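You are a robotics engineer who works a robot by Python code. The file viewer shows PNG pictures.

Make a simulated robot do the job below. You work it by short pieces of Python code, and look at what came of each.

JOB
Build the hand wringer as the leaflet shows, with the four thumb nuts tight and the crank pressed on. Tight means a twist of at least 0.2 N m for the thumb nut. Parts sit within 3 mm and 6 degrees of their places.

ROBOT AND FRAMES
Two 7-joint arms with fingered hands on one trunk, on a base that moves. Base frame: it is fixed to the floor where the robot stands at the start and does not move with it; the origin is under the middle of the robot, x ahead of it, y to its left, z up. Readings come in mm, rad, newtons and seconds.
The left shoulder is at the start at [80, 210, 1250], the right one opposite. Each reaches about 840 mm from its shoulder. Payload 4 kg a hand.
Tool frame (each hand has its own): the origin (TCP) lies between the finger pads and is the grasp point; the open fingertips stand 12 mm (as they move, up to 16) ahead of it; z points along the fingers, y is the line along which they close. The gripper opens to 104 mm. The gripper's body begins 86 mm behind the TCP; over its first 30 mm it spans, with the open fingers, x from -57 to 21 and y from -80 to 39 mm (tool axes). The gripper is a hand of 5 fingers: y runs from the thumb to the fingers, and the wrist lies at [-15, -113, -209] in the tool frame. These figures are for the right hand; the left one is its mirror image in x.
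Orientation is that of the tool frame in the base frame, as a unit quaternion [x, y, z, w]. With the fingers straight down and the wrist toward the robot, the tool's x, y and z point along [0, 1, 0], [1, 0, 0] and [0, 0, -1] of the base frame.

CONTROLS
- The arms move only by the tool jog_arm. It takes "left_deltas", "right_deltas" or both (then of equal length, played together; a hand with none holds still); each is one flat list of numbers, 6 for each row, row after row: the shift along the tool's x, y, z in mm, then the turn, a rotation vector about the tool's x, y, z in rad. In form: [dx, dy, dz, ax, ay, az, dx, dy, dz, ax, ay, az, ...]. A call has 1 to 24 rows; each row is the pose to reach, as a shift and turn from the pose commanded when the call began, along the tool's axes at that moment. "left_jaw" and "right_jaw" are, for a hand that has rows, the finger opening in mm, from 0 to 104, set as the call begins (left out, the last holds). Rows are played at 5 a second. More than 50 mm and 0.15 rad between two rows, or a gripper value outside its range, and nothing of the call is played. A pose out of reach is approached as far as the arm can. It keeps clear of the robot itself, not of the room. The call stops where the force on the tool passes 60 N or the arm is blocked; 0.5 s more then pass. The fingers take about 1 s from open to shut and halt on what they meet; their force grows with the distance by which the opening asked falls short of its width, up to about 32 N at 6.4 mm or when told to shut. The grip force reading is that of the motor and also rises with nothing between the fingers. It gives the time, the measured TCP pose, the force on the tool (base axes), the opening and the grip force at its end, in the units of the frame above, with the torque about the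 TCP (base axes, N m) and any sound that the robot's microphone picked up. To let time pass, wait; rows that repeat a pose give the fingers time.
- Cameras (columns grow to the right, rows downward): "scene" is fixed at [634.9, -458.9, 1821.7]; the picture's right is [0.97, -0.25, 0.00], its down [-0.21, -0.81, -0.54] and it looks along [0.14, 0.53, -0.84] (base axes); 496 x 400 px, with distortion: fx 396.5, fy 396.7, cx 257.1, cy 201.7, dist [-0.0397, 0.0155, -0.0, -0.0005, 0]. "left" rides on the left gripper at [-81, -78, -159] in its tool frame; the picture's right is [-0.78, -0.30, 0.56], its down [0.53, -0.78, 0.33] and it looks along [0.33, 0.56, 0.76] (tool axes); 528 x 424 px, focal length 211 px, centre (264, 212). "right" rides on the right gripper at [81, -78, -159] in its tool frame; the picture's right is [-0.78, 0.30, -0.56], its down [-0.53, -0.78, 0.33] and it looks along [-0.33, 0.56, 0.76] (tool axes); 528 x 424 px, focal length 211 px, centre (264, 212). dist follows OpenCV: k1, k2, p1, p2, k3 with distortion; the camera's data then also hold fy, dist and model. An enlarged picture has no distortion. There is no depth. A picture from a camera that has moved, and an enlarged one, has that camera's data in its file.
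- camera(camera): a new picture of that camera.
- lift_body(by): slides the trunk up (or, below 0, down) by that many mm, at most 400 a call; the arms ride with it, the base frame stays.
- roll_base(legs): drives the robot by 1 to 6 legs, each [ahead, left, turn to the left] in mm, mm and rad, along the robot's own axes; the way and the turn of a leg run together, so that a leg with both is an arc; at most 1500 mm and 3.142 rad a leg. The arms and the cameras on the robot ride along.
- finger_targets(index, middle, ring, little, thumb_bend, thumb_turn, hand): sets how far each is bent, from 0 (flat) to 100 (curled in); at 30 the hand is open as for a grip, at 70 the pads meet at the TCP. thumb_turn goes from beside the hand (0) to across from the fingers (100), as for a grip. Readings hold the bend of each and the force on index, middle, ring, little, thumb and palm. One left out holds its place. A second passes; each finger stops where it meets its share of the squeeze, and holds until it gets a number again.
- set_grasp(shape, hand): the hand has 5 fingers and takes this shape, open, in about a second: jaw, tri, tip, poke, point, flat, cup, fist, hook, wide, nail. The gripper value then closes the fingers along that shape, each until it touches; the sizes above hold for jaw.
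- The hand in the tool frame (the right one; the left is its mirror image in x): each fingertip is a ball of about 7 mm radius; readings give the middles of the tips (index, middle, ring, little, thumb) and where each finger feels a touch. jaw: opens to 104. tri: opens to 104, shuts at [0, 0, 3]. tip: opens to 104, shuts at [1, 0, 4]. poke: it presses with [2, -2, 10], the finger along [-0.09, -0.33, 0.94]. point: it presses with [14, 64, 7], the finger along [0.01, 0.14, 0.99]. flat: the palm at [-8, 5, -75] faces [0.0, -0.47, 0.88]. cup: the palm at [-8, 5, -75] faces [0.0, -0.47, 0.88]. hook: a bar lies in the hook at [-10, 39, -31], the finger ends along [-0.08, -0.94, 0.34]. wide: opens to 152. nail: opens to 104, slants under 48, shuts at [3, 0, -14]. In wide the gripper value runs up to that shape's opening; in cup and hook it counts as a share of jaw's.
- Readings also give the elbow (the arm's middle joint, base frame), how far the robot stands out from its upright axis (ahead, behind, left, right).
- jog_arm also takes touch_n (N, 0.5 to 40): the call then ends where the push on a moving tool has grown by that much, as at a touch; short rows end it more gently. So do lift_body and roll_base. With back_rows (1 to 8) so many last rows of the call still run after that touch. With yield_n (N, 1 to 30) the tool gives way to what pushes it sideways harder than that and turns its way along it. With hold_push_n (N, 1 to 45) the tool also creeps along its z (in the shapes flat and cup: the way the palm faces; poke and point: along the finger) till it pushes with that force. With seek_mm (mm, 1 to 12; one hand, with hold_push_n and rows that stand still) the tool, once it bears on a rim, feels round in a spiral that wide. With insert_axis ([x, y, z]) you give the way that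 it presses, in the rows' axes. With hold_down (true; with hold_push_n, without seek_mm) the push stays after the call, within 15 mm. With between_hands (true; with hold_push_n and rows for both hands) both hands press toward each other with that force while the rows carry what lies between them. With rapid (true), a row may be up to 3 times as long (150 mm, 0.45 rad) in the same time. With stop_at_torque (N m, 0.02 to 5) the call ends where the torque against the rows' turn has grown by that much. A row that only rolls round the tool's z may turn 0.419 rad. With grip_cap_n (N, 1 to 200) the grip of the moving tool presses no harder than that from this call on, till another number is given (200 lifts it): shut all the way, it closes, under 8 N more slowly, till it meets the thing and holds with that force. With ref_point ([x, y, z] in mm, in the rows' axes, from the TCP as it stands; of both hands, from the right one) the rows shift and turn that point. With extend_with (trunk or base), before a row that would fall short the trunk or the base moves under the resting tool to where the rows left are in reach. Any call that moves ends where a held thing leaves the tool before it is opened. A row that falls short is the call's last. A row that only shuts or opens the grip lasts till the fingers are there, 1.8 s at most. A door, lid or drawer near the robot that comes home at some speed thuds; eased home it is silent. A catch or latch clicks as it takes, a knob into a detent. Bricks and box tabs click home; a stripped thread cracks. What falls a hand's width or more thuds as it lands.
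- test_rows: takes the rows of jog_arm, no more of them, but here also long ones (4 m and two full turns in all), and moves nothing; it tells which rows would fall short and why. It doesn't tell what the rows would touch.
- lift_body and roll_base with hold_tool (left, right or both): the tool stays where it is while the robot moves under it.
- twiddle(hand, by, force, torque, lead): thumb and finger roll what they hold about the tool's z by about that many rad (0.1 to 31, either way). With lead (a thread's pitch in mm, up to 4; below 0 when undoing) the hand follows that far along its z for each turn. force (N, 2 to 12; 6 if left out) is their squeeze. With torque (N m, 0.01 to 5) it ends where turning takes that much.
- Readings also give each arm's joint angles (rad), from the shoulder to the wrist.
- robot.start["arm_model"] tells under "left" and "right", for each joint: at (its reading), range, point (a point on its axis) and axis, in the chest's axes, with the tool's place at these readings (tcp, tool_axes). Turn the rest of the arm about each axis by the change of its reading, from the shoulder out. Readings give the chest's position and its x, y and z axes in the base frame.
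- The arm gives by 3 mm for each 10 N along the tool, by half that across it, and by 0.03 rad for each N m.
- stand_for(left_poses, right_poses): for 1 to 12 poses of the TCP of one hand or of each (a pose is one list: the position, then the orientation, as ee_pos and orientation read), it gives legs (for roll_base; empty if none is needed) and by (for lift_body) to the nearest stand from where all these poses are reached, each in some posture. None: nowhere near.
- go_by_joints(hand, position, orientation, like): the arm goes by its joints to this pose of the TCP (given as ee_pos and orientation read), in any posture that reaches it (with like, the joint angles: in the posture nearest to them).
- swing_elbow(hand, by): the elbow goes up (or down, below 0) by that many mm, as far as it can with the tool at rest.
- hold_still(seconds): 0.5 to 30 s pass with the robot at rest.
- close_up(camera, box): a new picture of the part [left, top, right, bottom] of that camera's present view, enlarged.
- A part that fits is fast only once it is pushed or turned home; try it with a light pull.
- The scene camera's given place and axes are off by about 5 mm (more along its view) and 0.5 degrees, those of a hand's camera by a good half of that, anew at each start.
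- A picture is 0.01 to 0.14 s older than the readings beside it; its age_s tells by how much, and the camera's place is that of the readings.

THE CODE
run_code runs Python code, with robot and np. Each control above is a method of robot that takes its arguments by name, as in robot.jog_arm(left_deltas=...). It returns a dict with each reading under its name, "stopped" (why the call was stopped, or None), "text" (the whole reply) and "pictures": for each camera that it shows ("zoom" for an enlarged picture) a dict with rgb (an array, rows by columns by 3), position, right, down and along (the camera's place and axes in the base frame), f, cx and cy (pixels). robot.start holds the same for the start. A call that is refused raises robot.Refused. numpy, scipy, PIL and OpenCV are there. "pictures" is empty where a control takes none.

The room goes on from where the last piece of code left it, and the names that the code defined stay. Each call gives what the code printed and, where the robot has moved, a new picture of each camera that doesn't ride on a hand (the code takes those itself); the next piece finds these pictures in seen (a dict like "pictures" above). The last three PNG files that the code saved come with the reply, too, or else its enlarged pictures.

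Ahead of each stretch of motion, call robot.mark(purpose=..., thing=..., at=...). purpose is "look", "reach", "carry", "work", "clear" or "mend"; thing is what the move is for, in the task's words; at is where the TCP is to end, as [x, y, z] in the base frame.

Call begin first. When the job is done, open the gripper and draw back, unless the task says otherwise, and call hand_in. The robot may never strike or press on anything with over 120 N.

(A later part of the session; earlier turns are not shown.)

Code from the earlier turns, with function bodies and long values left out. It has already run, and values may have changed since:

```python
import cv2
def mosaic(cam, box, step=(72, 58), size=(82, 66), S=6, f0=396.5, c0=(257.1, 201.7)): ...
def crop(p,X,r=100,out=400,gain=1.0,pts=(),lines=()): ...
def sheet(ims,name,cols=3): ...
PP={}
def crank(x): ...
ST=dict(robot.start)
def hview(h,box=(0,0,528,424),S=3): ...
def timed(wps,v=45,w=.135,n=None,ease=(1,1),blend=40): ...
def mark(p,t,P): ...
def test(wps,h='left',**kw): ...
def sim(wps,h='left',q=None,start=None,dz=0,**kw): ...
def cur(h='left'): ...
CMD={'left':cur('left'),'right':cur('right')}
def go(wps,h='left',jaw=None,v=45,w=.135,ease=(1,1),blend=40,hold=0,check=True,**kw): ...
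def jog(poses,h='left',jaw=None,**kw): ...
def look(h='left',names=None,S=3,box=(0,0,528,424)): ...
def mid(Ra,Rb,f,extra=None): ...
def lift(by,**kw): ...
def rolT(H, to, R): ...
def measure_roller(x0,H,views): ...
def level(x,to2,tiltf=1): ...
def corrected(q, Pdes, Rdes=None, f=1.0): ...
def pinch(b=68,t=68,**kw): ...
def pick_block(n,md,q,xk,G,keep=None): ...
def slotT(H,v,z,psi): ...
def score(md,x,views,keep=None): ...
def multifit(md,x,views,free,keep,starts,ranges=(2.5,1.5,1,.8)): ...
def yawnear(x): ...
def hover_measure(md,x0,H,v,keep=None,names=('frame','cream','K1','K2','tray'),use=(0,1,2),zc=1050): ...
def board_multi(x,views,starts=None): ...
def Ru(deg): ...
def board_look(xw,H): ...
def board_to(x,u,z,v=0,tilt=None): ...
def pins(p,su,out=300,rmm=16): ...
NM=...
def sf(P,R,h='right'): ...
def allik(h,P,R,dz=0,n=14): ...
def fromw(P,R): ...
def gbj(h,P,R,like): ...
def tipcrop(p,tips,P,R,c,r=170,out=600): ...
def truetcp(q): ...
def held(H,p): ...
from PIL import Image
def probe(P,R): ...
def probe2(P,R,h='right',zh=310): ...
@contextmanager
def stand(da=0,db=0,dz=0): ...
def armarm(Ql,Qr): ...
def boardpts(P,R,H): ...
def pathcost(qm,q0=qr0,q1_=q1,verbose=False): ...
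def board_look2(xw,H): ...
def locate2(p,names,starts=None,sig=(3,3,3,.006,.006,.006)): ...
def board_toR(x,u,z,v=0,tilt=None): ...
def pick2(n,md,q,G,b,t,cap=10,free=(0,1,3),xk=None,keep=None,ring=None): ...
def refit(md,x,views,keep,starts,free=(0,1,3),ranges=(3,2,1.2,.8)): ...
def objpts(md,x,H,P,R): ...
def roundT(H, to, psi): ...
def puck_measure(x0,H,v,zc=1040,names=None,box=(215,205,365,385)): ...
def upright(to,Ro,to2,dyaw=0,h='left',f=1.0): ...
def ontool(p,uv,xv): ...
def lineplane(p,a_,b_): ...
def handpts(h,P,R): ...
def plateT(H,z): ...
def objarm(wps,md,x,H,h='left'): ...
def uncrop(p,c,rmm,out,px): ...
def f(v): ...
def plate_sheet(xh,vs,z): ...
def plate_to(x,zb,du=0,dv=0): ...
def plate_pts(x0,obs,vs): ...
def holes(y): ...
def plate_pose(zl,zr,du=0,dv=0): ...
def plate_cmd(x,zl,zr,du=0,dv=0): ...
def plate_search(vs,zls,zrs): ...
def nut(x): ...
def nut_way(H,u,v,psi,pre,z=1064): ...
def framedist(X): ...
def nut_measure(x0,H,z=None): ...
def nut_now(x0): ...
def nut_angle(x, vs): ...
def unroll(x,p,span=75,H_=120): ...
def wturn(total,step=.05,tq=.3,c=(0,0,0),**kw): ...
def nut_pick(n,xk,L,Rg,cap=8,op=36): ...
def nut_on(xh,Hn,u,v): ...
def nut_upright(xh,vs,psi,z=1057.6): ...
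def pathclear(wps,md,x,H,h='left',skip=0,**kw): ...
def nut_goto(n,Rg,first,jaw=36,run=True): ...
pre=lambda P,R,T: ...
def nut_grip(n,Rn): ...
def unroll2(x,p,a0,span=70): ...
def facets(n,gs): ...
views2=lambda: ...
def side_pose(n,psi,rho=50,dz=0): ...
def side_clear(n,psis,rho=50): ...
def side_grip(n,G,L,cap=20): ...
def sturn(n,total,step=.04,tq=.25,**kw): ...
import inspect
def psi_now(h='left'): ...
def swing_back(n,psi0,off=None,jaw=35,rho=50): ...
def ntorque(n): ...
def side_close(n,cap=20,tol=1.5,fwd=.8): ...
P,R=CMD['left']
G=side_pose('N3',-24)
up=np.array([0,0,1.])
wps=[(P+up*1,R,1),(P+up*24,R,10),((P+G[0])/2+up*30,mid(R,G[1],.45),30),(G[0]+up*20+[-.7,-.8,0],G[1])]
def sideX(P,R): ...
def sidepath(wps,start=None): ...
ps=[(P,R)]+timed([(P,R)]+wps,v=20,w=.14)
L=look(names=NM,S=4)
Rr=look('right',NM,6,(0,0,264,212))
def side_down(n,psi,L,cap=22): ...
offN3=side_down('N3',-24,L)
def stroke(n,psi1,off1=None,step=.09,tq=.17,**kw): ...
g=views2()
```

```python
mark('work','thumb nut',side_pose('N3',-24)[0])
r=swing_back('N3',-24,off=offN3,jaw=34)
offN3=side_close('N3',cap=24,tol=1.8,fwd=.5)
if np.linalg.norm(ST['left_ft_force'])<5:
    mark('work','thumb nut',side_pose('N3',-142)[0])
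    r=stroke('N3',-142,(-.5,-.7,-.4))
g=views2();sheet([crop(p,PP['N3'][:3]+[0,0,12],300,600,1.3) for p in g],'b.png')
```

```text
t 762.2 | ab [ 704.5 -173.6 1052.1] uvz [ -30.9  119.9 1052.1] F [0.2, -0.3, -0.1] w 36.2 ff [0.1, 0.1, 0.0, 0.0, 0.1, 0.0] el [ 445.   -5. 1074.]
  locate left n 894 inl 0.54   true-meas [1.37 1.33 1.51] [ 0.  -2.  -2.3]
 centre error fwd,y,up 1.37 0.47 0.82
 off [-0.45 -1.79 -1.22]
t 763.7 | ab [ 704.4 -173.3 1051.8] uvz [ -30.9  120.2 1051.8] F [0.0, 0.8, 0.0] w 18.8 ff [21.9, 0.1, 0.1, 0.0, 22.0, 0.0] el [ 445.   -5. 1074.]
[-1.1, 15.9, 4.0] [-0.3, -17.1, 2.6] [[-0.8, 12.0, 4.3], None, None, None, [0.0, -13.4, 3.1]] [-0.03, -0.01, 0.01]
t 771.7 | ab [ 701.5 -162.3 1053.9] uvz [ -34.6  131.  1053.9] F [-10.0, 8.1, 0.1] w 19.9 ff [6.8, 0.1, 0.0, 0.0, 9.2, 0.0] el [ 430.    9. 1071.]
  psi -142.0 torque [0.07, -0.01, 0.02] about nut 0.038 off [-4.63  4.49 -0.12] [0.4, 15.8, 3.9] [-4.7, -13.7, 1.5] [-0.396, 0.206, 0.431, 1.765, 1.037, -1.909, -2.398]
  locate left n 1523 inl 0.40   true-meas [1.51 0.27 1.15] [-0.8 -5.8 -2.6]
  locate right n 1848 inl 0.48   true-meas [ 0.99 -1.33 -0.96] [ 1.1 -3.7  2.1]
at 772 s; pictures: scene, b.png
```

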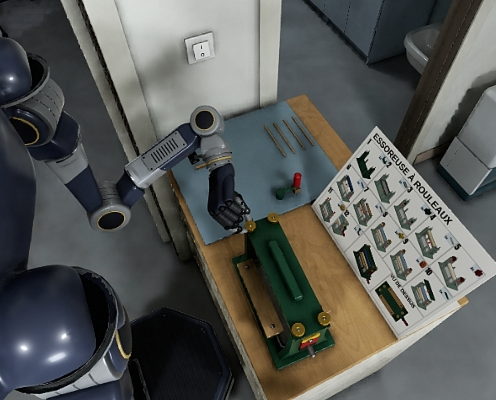

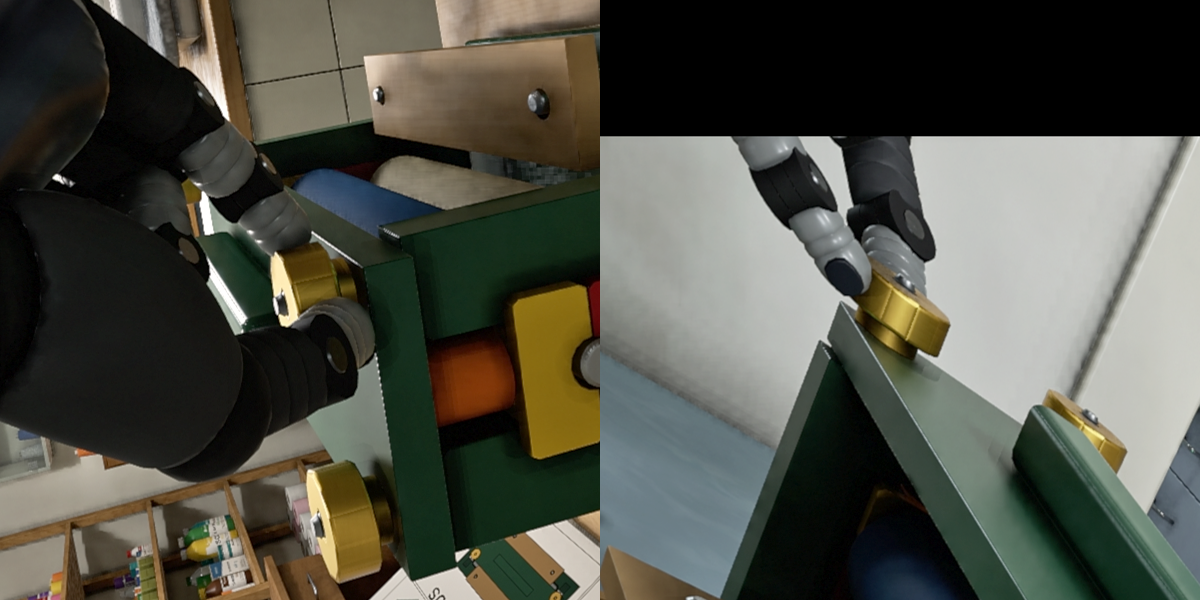

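```python
mark('work','thumb nut',side_pose('N3',-62)[0])
r=swing_back('N3',-62,off=(0.5,-1.0,-0.3),jaw=34)
offN3=side_close('N3',cap=26,tol=1.0,fwd=.9)
g=views2();sheet([crop(p,PP['N3'][:3]+[0,0,12],300,600,1.3) for p in g],'b.png')
```

```text
t 776.9 | ab [ 703.6 -172.  1054. ] uvz [ -31.9  121.5 1054. ] F [-0.1, -0.6, -0.2] w 33.3 ff [0.1, 0.0, 0.0, 0.0, 0.0, 0.0] el [ 340.   76. 1074.]
  locate left n 1941 inl 0.44   true-meas [1.83 1.6  0.65] [-2.6 -4.5 -1.8]
 centre error fwd,y,up 0.53 0.28 -0.14
 off [ 0.5 -1.  -0.3]
t 778.8 | ab [ 704.  -172.1 1053.5] uvz [ -31.5  121.4 1053.5] F [1.0, -1.5, -0.4] w 17.5 ff [24.5, 0.1, 0.0, 0.0, 23.1, 0.1] el [ 343.   76. 1071.]
[0.0, 15.0, 4.5] [0.9, -18.9, 3.1] [[-0.3, 10.8, 4.2], None, None, None, [-0.6, -16.0, 2.9]] [-0.03, -0.03, -0.03]
  locate left n 1940 inl 0.42   true-meas [1.93 1.71 0.65] [ 0.9 -1.4 -1.4]
  locate right n 1852 inl 0.48   true-meas [ 0.5  -1.    0.49] [-0.5 -5.   1. ]
at 779 s; pictures: scene, b.png
```

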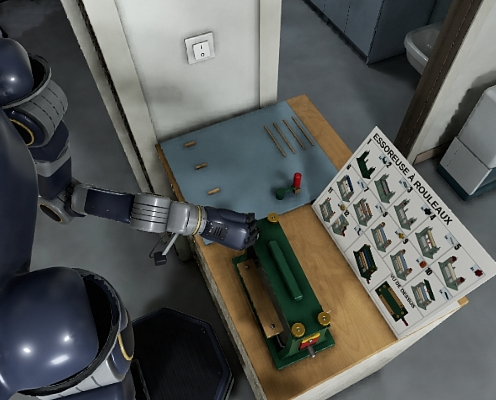

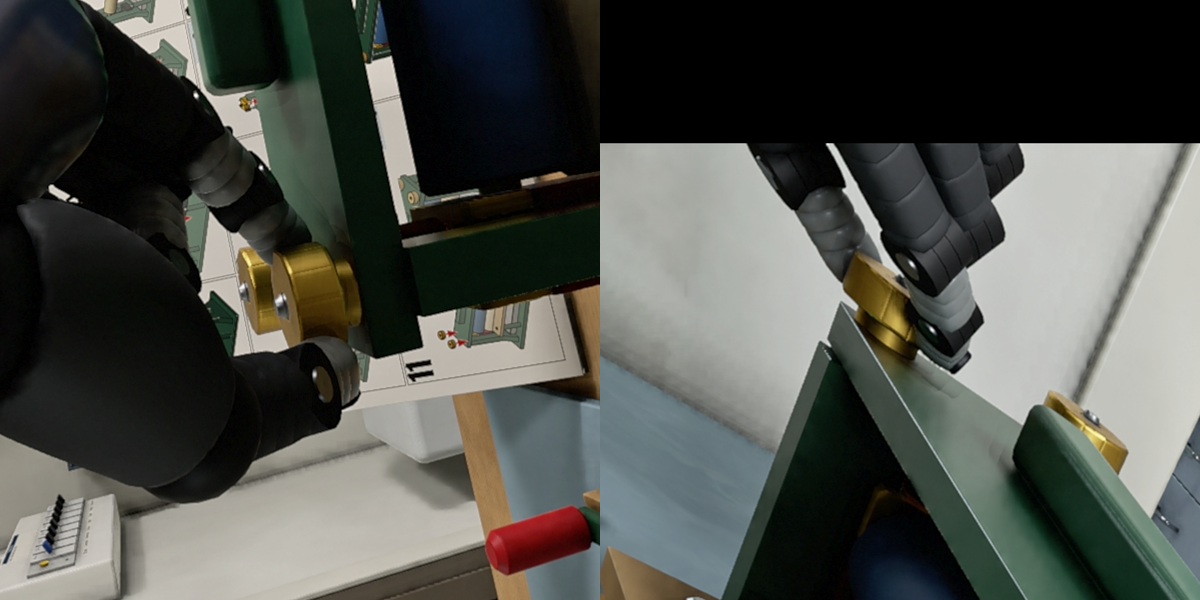

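```python
mark('work','thumb nut',side_pose('N3',-105)[0])
r=stroke('N3',-105,(0.2,-1.0,-.5),step=.06,tq=.25)
g2=views2();facets('N3',[g,g2]);sheet([crop(p,PP['N3'][:3]+[0,0,12],300,600,1.3) for p in g2],'b.png')
```

```text
t 783.6 | ab [ 705.2 -169.9 1055.1] uvz [ -30.4  123.7 1055.1] F [2.3, 1.0, -0.4] w 17.5 ff [25.4, 0.0, 0.0, 0.0, 26.8, 0.1] el [ 325.   67. 1078.]
  psi -105.0 torque [0.01, 0.0, 0.26] about nut 0.261 off [ 0.58 -0.27  1.17] [-0.4, 16.0, 4.3] [-0.8, -17.7, 2.4] [-0.546, -0.188, 0.257, 2.114, 0.745, -1.124, -1.843]
  locate left n 1829 inl 0.46   true-meas [0.64 2.28 0.03] [ 0.6 -5.  -0.3]
  locate right n 1852 inl 0.47   true-meas [ 0.61 -1.04  0.47] [-1.1 -5.2  1.1]
at 784 s; pictures: scene, a.png, b.png
```

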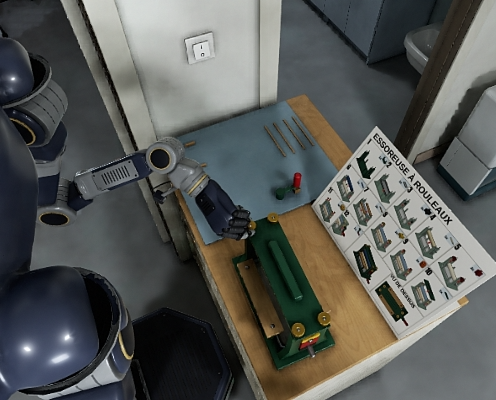

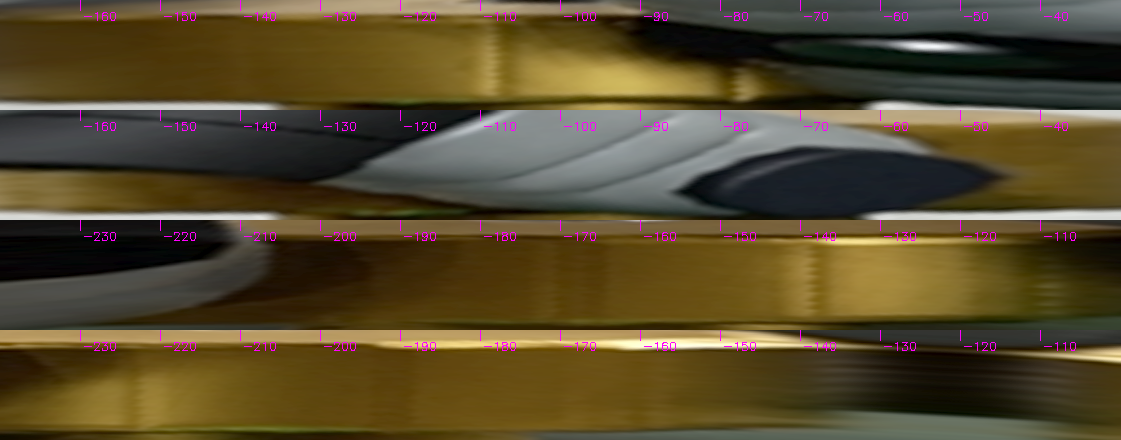

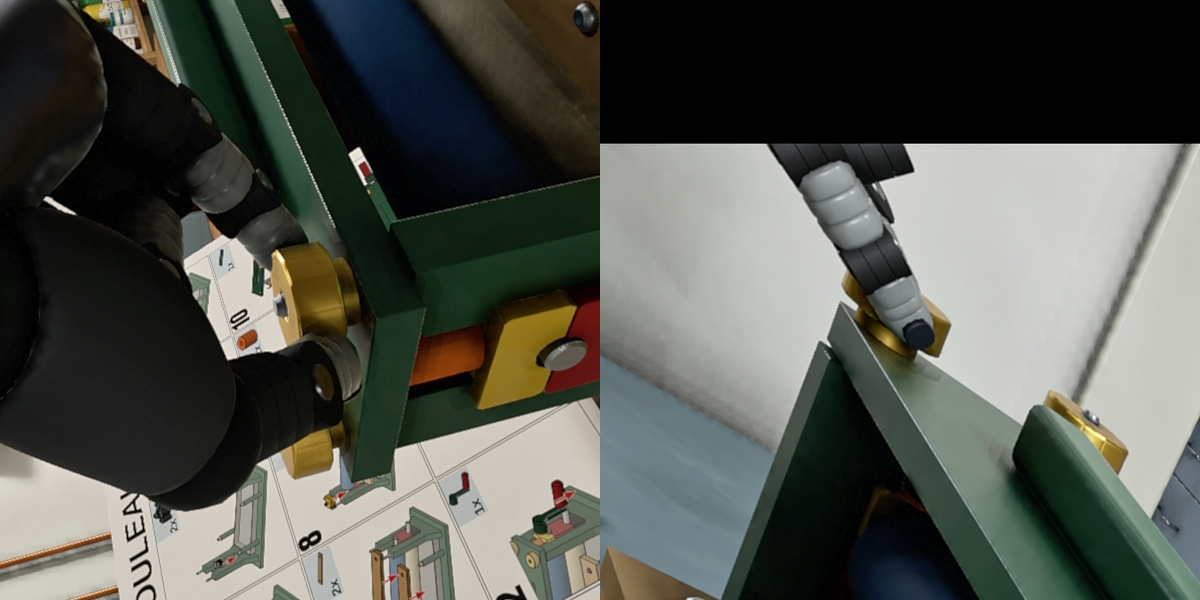

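```python
r=sturn('N3',.15,step=.03,tq=.07,jaw=0,grip_cap_n=29)
print(ST['left_joint angles'],psi_now(),ntorque('N3'))
g3=views2();facets('N3',[g2,g3])
```

```text
t 784.9 | ab [ 705.4 -169.5 1055.1] uvz [ -30.2  124.1 1055.1] F [0.4, 2.3, 0.1] w 17.4 ff [26.2, 0.0, 0.0, 0.1, 28.7, 0.0] el [ 344.   52. 1067.]
  torque [0.01, 0.04, 0.28] turned [-0.    0.   -0.14] off [ 0.74 -0.3   1.17] [[-0.1, 13.4, 4.4], None, None, None, [-0.8, -12.4, 3.3]] [-0.4, 16.0, 4.3] [-0.8, -17.7, 2.4]
[-0.515, -0.115, 0.33, 2.056, 0.887, -1.302, -2.012] -113.59436692696234 0.27970968138310287
  locate left n 1808 inl 0.46   true-meas [0.73 2.15 0.04] [ 0.5 -5.5 -2.7]
  locate right n 1843 inl 0.48   true-meas [ 0.41 -1.13  0.52] [-0.9 -5.   0.9]
at 785 s; pictures: scene, a.png
```

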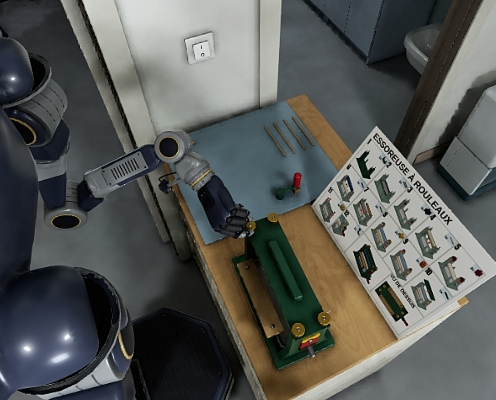

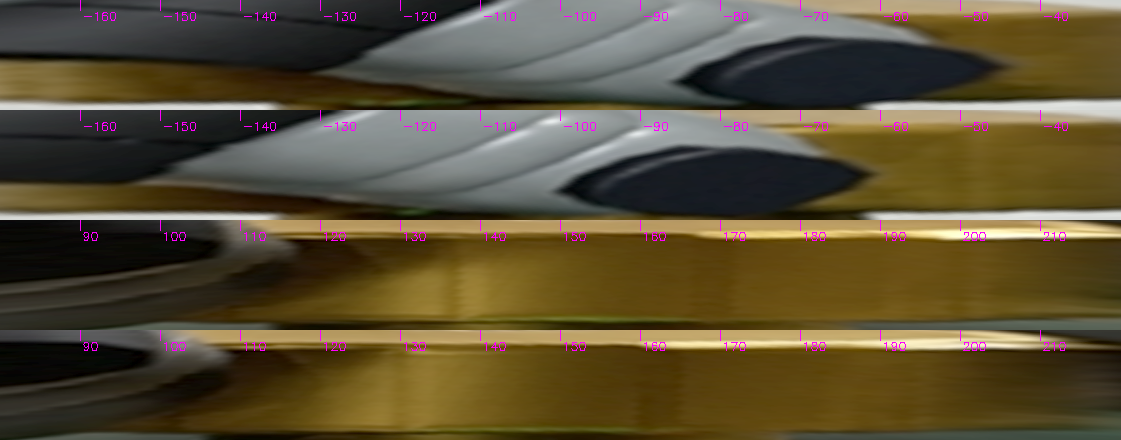

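```python
P,R=CMD['left'];G=side_pose('N2',-42)
wps=[(P+up*1,R,1),(P+up*27,R,12),((P+G[0])/2+up*36,mid(R,G[1],.5),40),(G[0]+up*30+[0,12,0],G[1],8),(G[0]+up*20+[-.7,-.8,0],G[1])]
Q=sim(wps);print(np.round(Q[-1],2));o=sidepath(wps)
print(armarm(Q,[ST['right_joint angles']]*len(Q)))
test(wps)
```

```text
left clear: {} mg 0.41(j4,row 2) end 0.43 el [ 462. -165. 1146.]
[-1.27  0.83 -0.19  0.93 -0.9  -1.58  0.29]
{'upright': (19.6, 0.0), 'stud': (11.7, 0.0), 'plate': (3.8, 0.0), 'N3': (3.5, 0.0), 'N2': (10.8, 0.99)}
[304. 289. 272. 251. 208. 165. 126.  94.  72.  54.  47.  44.  43.]
13 rows: every row is in reach
at 785 s; pictures: scene
```

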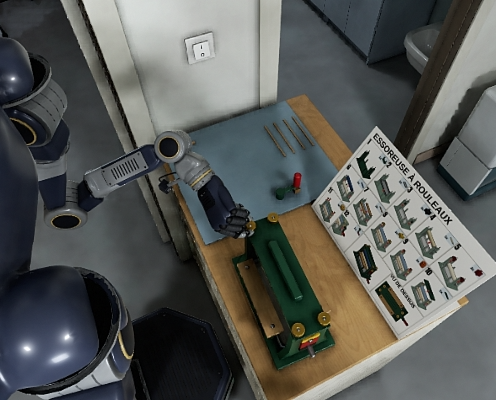

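```python
mark('reach','thumb nut',G[0])
ps=[(P,R)]+timed([(P,R)]+wps,v=30,w=.12)
print(len(ps));assert len(ps)<=24
r=jog(ps,jaw=35)
print(ST['left_joint angles'])
L=look(names=NM,S=4);Rr=look('right',NM,6,(0,0,264,212))
sheet([crop(p,PP['N2'][:3]+[0,0,12],300,600,1.3) for p in (L,Rr)],'b.png')
```

```text
16
t 789.3 | ab [ 689.1 -419.9 1075.7] uvz [ -30.7 -126.9 1075.7] F [0.6, 1.1, -0.5] w 35.7 ff [0.0, 0.1, 0.0, 0.0, 0.1, 0.0] el [ 455. -162. 1148.]
[-1.276, 0.829, -0.164, 0.932, -0.916, -1.573, 0.278]
  locate left n 1901 inl 0.47   true-meas [0.31 1.9  1.14] [ 0.9 -4.5 -2.3]
  locate right n 1774 inl 0.49   true-meas [ 0.65 -0.88  0.17] [ 0.1 -5.2  1.1]
at 789 s; pictures: scene, b.png
```

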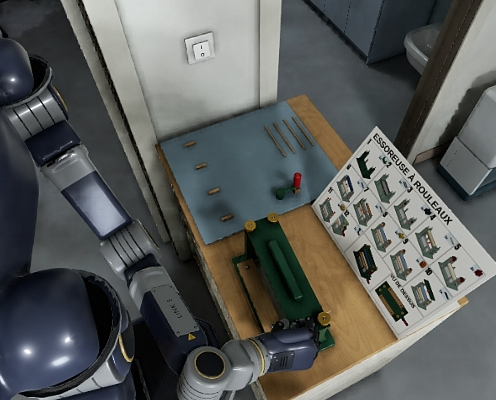

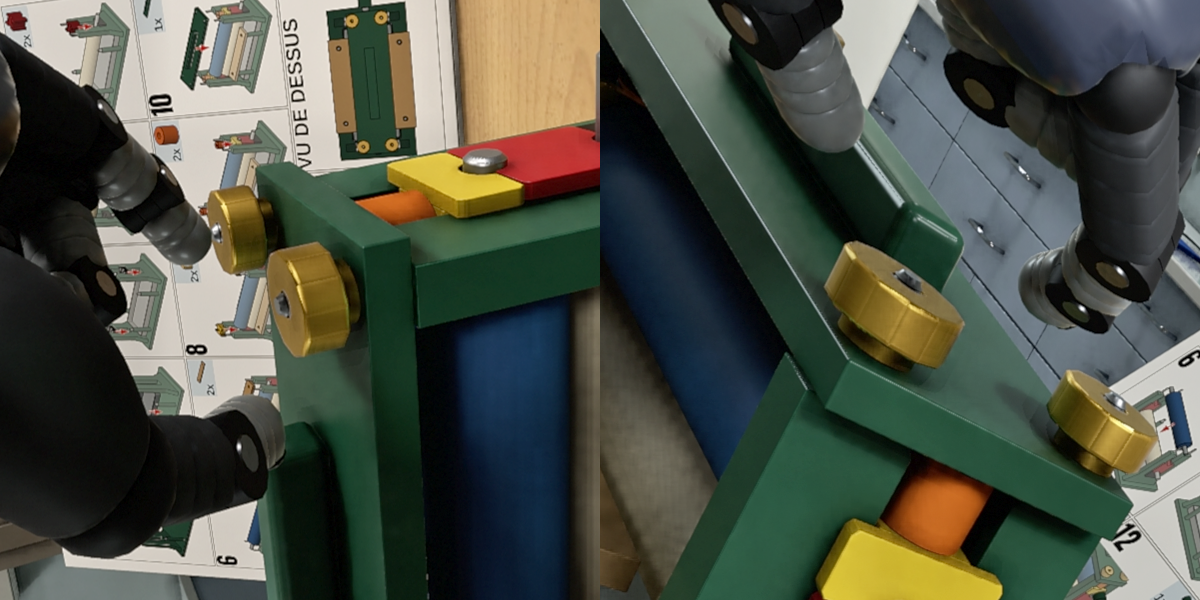

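```python
def side_down(n,psi,L,cap=22,fwd=.9):
    G=side_pose(n,psi);f=G[1][:,2].copy();f[2]=0;f/=np.linalg.norm(f)
    Pg=corrected(L,G[0]+fwd*f,f=.8)
    r=go([(Pg+[0,0,10],G[1],5),(Pg,G[1])],v=7,check=False,touch_n=3)
    if r['stopped']: return None
    return side_close(n,cap=cap,tol=1.3,fwd=fwd)
offN2=side_down('N2',-42,L,cap=21)
g=views2()
if offN2 is not None and np.linalg.norm(ST['left_ft_force'])<4:
    mark('work','thumb nut',side_pose('N2',-142)[0])
    r=stroke('N2',-142,None,step=.085,tq=.17)
g2=views2();sheet([crop(p,PP['N2'][:3]+[0,0,12],300,600,1.3) for p in g+g2],'b.png',2)
```

```text
t 790.8 | ab [ 690.1 -422.7 1053.6] uvz [ -29.5 -129.6 1053.6] F [-0.6, -0.1, -0.4] w 35.7 ff [0.0, 0.1, 0.0, 0.0, 0.0, 0.1] el [ 454. -163. 1143.]
   meas-cmd [ 0.55 -0.42  1.12] mrad [4.4 5.5 1.1]
  locate left n 1836 inl 0.44   true-meas [0.45 3.12 0.54] [-0.8 -4.4 -3.1]
 centre error fwd,y,up -0.32 0.23 0.31
 off [ 0.24 -1.69 -1.94]
t 792.2 | ab [ 690.4 -422.6 1053.4] uvz [ -29.2 -129.5 1053.4] F [1.4, -0.2, -0.5] w 18.5 ff [20.1, 0.0, 0.0, 0.1, 18.9, 0.1] el [ 454. -164. 1147.]
[0.7, 15.1, 4.0] [0.1, -18.8, 3.2] [[-0.3, 11.3, 4.3], None, None, None, [0.3, -13.9, 2.9]] [0.01, 0.01, 0.01]
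  locate left n 1815 inl 0.44   true-meas [0.3  3.04 0.54] [-1.2 -4.5 -2.4]
  locate right n 1702 inl 0.47   true-meas [ 0.61 -0.85  0.16] [ 0.1 -4.8  1.2]
t 798.7 | ab [ 689.3 -416.8 1053.9] uvz [ -30.7 -123.7 1053.9] F [0.4, 1.7, 1.6] w 17.5 ff [20.6, 0.0, 0.1, 0.1, 21.8, 0.0] el [ 494.  -23. 1091.]
  psi -142.0 torque [0.05, -0.03, 0.21] about nut 0.208 off [-0.83  0.88  1.43] [-0.4, 15.7, 4.2] [-0.7, -17.9, 2.9] [-0.55, 0.457, -0.239, 1.435, 0.929, -1.19, -2.005]
  locate left n 645 inl 0.52   true-meas [ 1.91 -0.13  0.29] [ 1.5 -5.3  2.3]
  locate right n 1697 inl 0.45   true-meas [ 0.52 -1.01  0.36] [ 1.6 -4.   1.8]
at 799 s; pictures: scene, b.png
```

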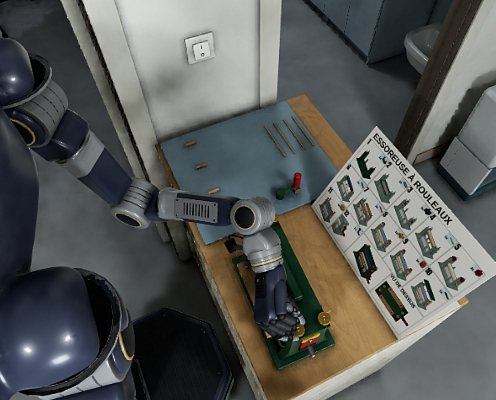

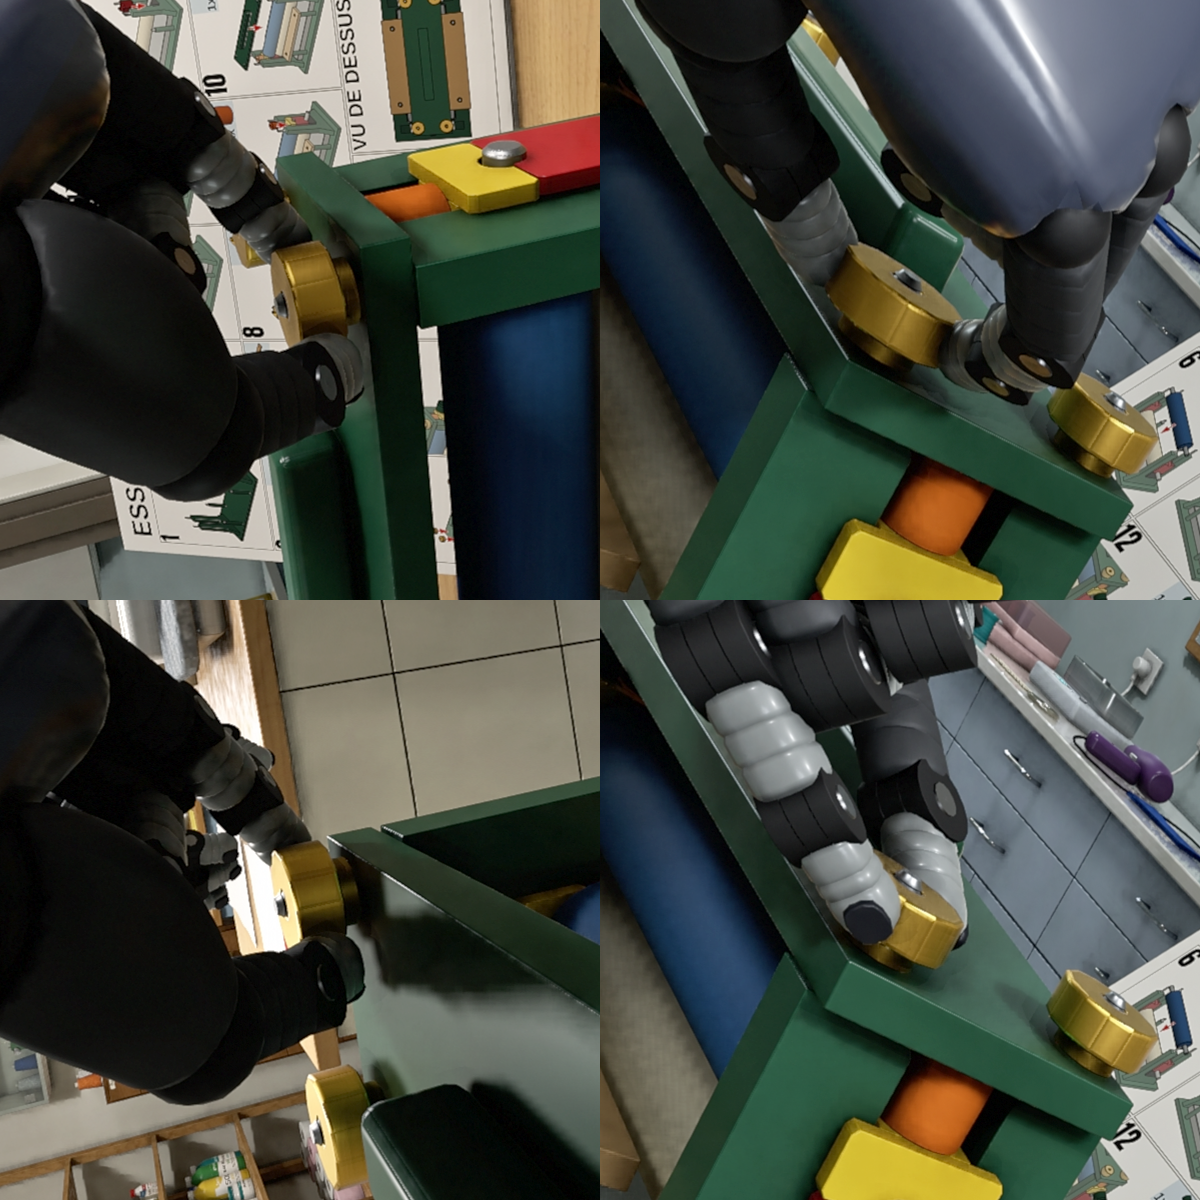

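```python
side_clear('N2',[-150,-155])
r=sturn('N2',.21,step=.03,tq=.12,jaw=0,grip_cap_n=29)
print(ST['left_joint angles'],psi_now(),ntorque('N2'))
g3=views2();facets('N2',[g2,g3])
```

```text
-150 {'upright': 16, 'stud': 12, 'plate': 2, 'N4': 18} cam 28
   -155 {'upright': 16, 'stud': 12, 'plate': 2, 'N4': 16} cam 19
t 800.3 | ab [ 690.  -416.6 1053. ] uvz [ -30.  -123.5 1053. ] F [0.0, 2.2, 1.5] w 16.6 ff [27.4, 0.0, 0.0, 0.0, 29.2, 0.0] el [ 517.  -32. 1105.]
  torque [-0.03, -0.02, 0.22] turned [ 0.  -0.  -0.2] off [-0.41  0.61  0.53] [[-0.4, 12.7, 4.0], None, None, None, [-0.6, -12.8, 3.4]] [-0.4, 15.7, 4.2] [-1.1, -17.5, 1.9]
[-0.511, 0.56, -0.241, 1.29, 1.075, -1.349, -2.204] -154.0321136977473 0.21955128799247278
  locate left n 465 inl 0.53   true-meas [1.46 0.38 1.3 ] [-1.7 -5.3  1.4]
  locate right n 1727 inl 0.43   true-meas [ 0.41 -1.03  0.35] [ 1.9 -4.6  1.8]
at 800 s; pictures: scene, a.png
```

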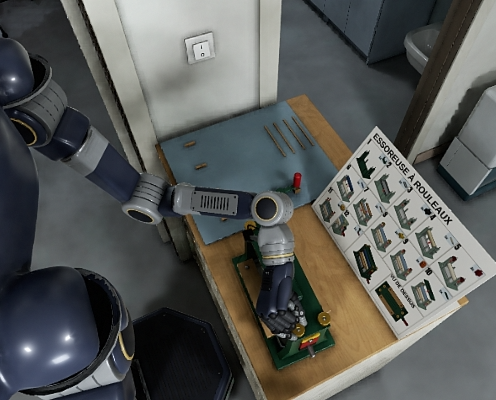

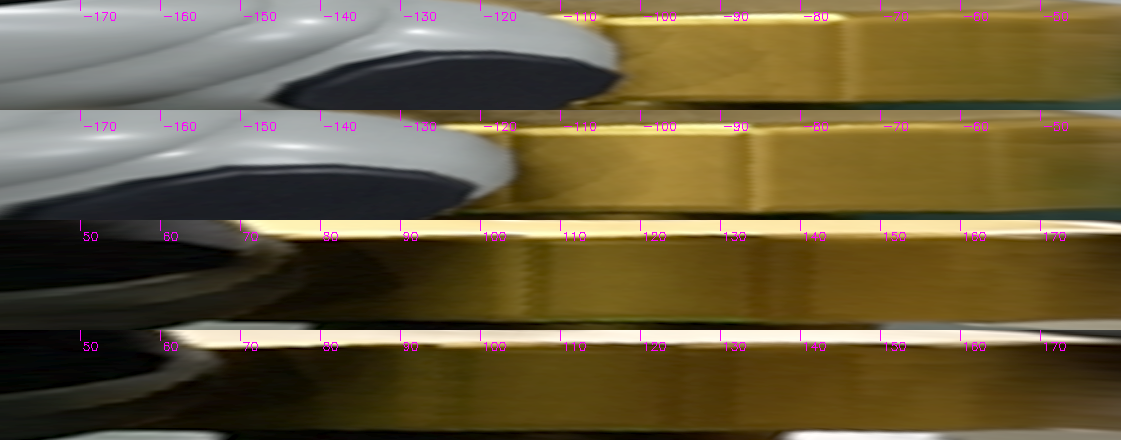

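```python
mark('work','thumb nut',side_pose('N2',-112)[0])
r=swing_back('N2',-112,off=(0.2,-1.6,-1.4),jaw=33)
offN2=side_close('N2',cap=28,tol=1.1,fwd=.9)
g=views2()
if np.linalg.norm(ST['left_ft_force'])<4:
    mark('work','thumb nut',side_pose('N2',-140)[0])
    r=sturn('N2',.48,step=.04,tq=.30)
    print(ST['left_joint angles'],psi_now(),ntorque('N2'))
g2=views2();facets('N2',[g3,g,g2])
```

```text
t 803.3 | ab [ 689.3 -419.2 1053.6] uvz [ -30.6 -126.2 1053.6] F [1.1, 0.3, -0.3] w 32.0 ff [0.1, 0.1, 0.1, 0.1, 0.0, 0.0] el [ 452.  -15. 1074.]
  locate left n 734 inl 0.52   true-meas [1.59 0.72 0.98] [ 0.7 -5.6 -2.3]
 centre error fwd,y,up -1.95 -0.35 0.1
t 803.8 | ab [ 687.6 -417.6 1053.6] uvz [ -32.4 -124.7 1053.6] F [0.4, -0.1, 0.3] w 32.0 ff [0.1, 0.1, 0.0, 0.0, 0.0, 0.0] el [ 451.  -14. 1074.]
 off [-1.28 -1.04 -1.32]
t 805.1 | ab [ 687.7 -417.8 1053.2] uvz [ -32.2 -124.8 1053.2] F [0.6, -0.9, 0.5] w 19.7 ff [25.1, 0.0, 0.0, 0.1, 24.7, 0.0] el [ 453.  -15. 1074.]
[-0.5, 16.3, 2.5] [0.2, -17.2, 3.2] [[-1.2, 10.9, 2.1], None, None, None, [0.1, -13.3, 2.8]] [0.0, 0.03, 0.02]
  locate left n 760 inl 0.48   true-meas [2.23 0.63 0.68] [-1.9 -4.4  0.7]
  locate right n 1684 inl 0.45   true-meas [ 0.53 -1.06  0.41] [-0.6 -5.   1. ]
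t 808.8 | ab [ 686.8 -414.5 1053.3] uvz [ -33.4 -121.7 1053.3] F [-3.0, 5.8, 0.0] w 17.6 ff [22.8, 0.0, 0.1, 0.0, 29.0, 0.0] el [ 488.  -16. 1084.]
  torque [0.04, -0.01, 0.16] turned [-0.    0.01 -0.48] off [-1.93  1.95  0.21] [[-0.9, 11.0, 3.6], None, None, None, [-0.9, -13.7, 3.8]] [-1.4, 14.4, 4.0] [-2.3, -17.0, 2.4]
[-0.538, 0.436, -0.272, 1.471, 0.894, -1.157, -1.948] -139.50197416627952 0.14780128504685885
  locate left n 655 inl 0.52   true-meas [ 1.4  -0.26  1.19] [-1.2 -5.7 -0. ]
  locate right n 1695 inl 0.45   true-meas [-0.26 -2.12  0.78] [ 1.  -4.5  1.8]
at 809 s; pictures: scene, a.png
```

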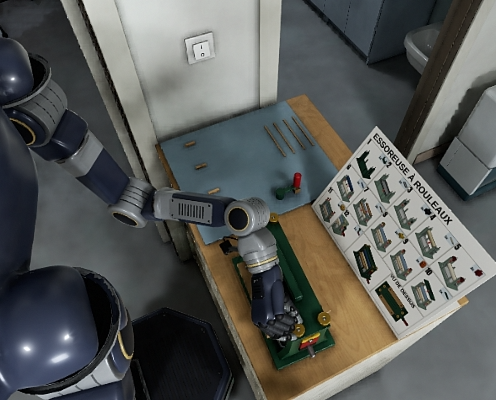

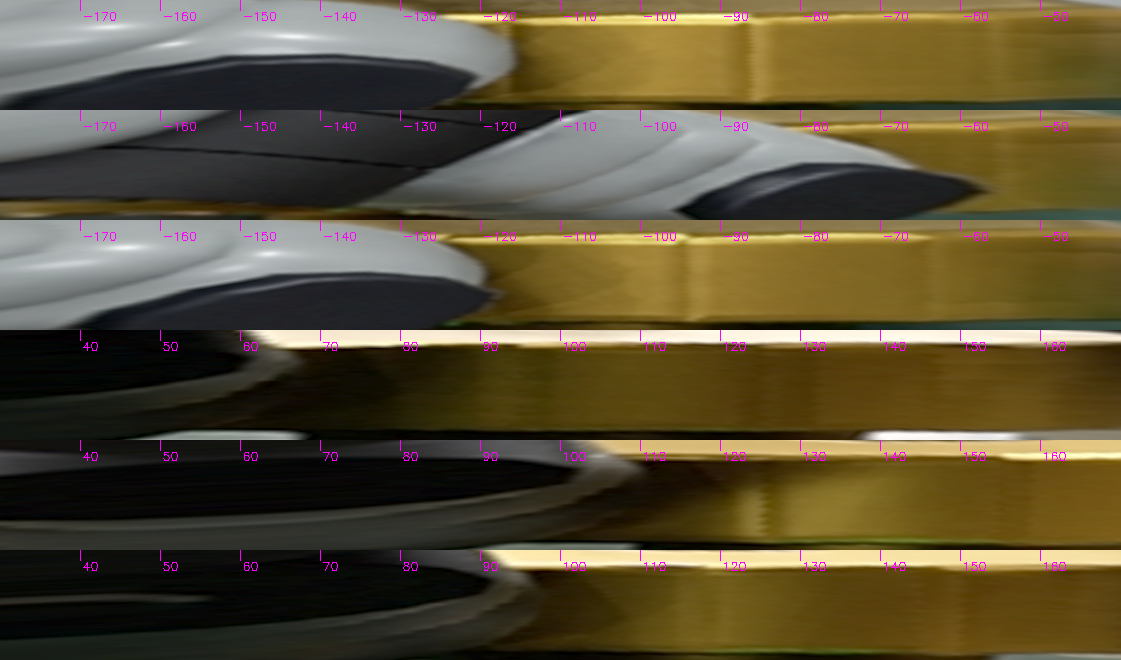

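```python
mark('mend','thumb nut',side_pose('N2',-116)[0])
r=swing_back('N2',-116,off=(0.2,-1.7,-1.4),jaw=33)
offN2=side_close('N2',cap=29,tol=3.0,fwd=1.5)
g3=views2()
if np.linalg.norm(ST['left_ft_force'])<5:
    mark('work','thumb nut',side_pose('N2',-140)[0])
    r=sturn('N2',.44,step=.04,tq=.31)
    print(ST['left_joint angles'],psi_now(),ntorque('N2'))
g4=views2();facets('N2',[g2,g3,g4])
```

```text
t 811.5 | ab [ 690.  -419.8 1052. ] uvz [ -29.8 -126.7 1052. ] F [-0.2, -0.5, -0.6] w 35.9 ff [0.1, 0.1, 0.1, 0.1, 0.1, 0.1] el [ 459.  -13. 1076.]
  locate left n 729 inl 0.49   true-meas [0.86 0.75 1.85] [ 1.1 -6.6 -0.1]
 centre error fwd,y,up -0.81 -0.39 0.25
 off [ 0.2 -1.7 -1.4]
t 813.0 | ab [ 690.3 -419.7 1051.8] uvz [ -29.5 -126.6 1051.8] F [1.1, 0.3, 0.1] w 18.1 ff [27.1, 0.0, 0.0, 0.0, 27.5, 0.0] el [ 459.  -13. 1076.]
[-0.4, 15.0, 2.6] [0.0, -17.7, 3.4] [[0.0, 11.5, 3.4], None, None, None, [0.6, -14.6, 2.3]] [0.0, -0.05, -0.06]
  locate left n 742 inl 0.47   true-meas [0.93 0.85 2.01] [ 2.8 -8.3  0.8]
  locate right n 1702 inl 0.44   true-meas [ 1.56 -0.58 -0.26] [-0.5 -5.   1.2]
t 816.8 | ab [ 690.1 -416.4 1052.7] uvz [ -30.  -123.3 1052.7] F [2.9, 0.7, 0.1] w 17.1 ff [27.1, 0.0, 0.0, 0.0, 29.5, 0.0] el [ 496.  -19. 1087.]
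  torque [0.05, -0.04, 0.29] turned [-0.   -0.01 -0.43] off [ 0.46  1.16 -0.31] [[0.6, 12.9, 3.8], None, None, None, [-1.3, -11.8, 2.9]] [-0.2, 17.4, 3.9] [-2.6, -16.5, 1.7]
[-0.518, 0.454, -0.29, 1.449, 0.923, -1.162, -1.974] -141.2101429857562 0.2838144692017817
  locate left n 638 inl 0.48   true-meas [ 2.54 -1.14  1.64] [ 4.8 -6.4  2.9]
  locate right n 1710 inl 0.45   true-meas [ 1.42 -0.87 -0.21] [-0.4 -5.   0.9]
at 817 s; pictures: scene, a.png
```

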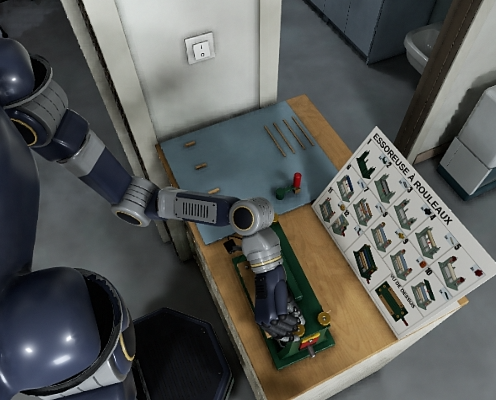

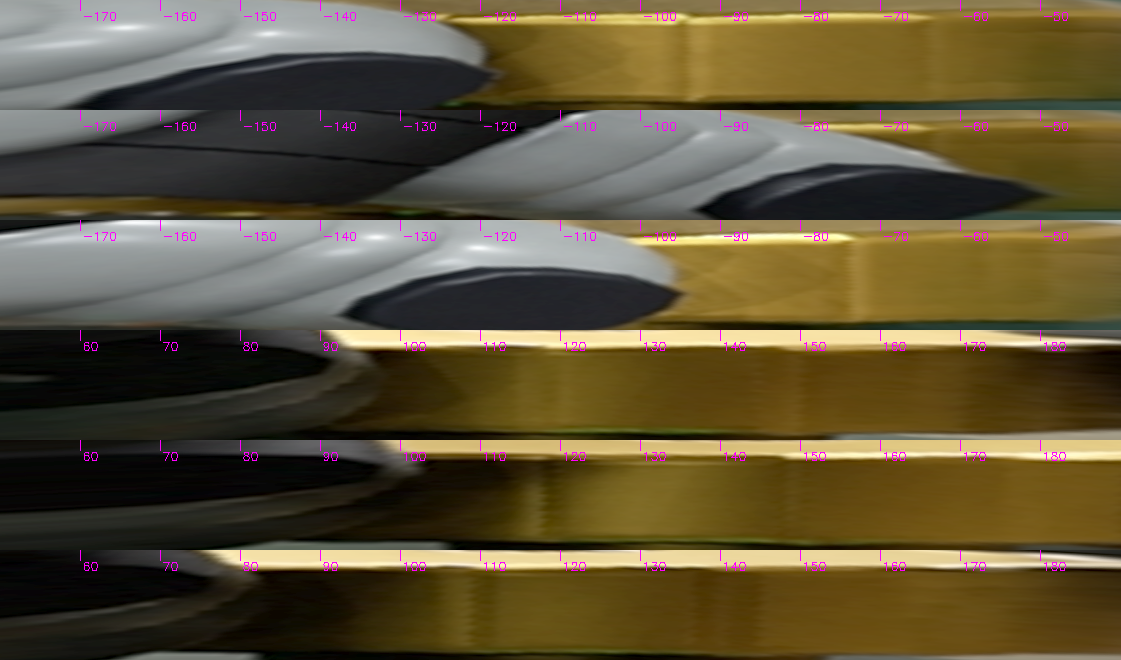

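```python
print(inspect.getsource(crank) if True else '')
print(PP['crank'])
v=hview('right',(100,60,400,300),4)
im=v['rgb'];print(im.shape)
Image.fromarray(im).save('a.png')
s=mosaic('scene',[255,160,320,215]);Image.fromarray(cv2.resize(s['rgb'],None,fx=2,fy=2,interpolation=cv2.INTER_CUBIC)).save('b.png')
```

```text
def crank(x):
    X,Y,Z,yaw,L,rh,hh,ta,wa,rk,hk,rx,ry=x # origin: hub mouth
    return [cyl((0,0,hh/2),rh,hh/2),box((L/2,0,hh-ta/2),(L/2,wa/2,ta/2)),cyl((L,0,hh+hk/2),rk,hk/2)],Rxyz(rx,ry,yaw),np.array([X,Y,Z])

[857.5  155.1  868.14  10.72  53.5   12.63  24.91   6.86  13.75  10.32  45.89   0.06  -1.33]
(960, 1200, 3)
at 817 s; pictures: a.png, b.png
```

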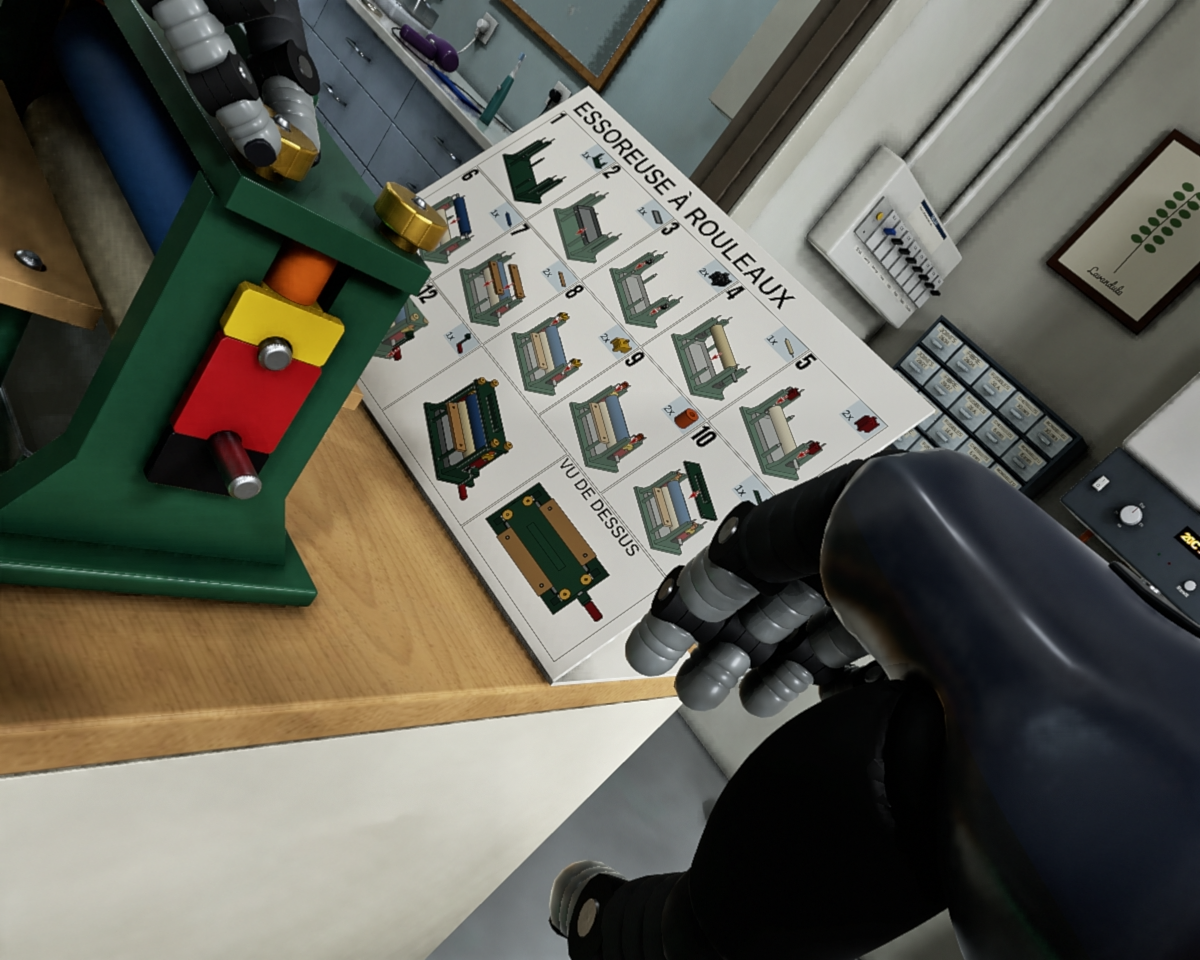

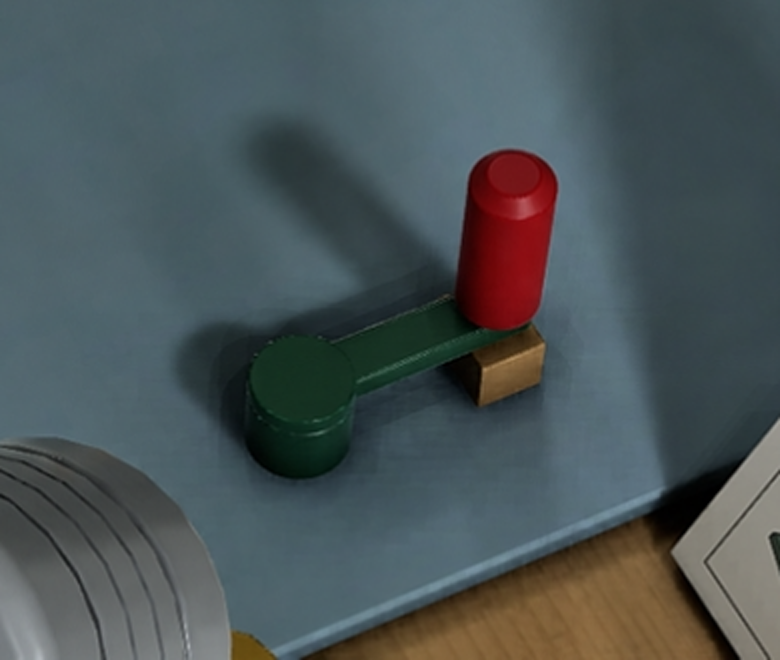

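```python
v=hview('right',(170,115,270,225),6)
Image.fromarray(cv2.resize(v['rgb'],None,fx=2,fy=2,interpolation=cv2.INTER_CUBIC)).save('a.png')
s=mosaic('scene',[325,215,420,325]);im=cv2.resize(s['rgb'],None,fx=2,fy=2,interpolation=cv2.INTER_CUBIC);print(im.shape);Image.fromarray(im).save('b.png')
import glob;print(glob.glob('*.png'))
```

```text
(1320, 1140, 3)
['l1.png', 'mr.png', 'm0.png', 'l2.png', 'a.png', 'c.png', 'h.png', 'ml.png', 'x.png', 'b.png']
at 817 s; pictures: a.png, b.png
```

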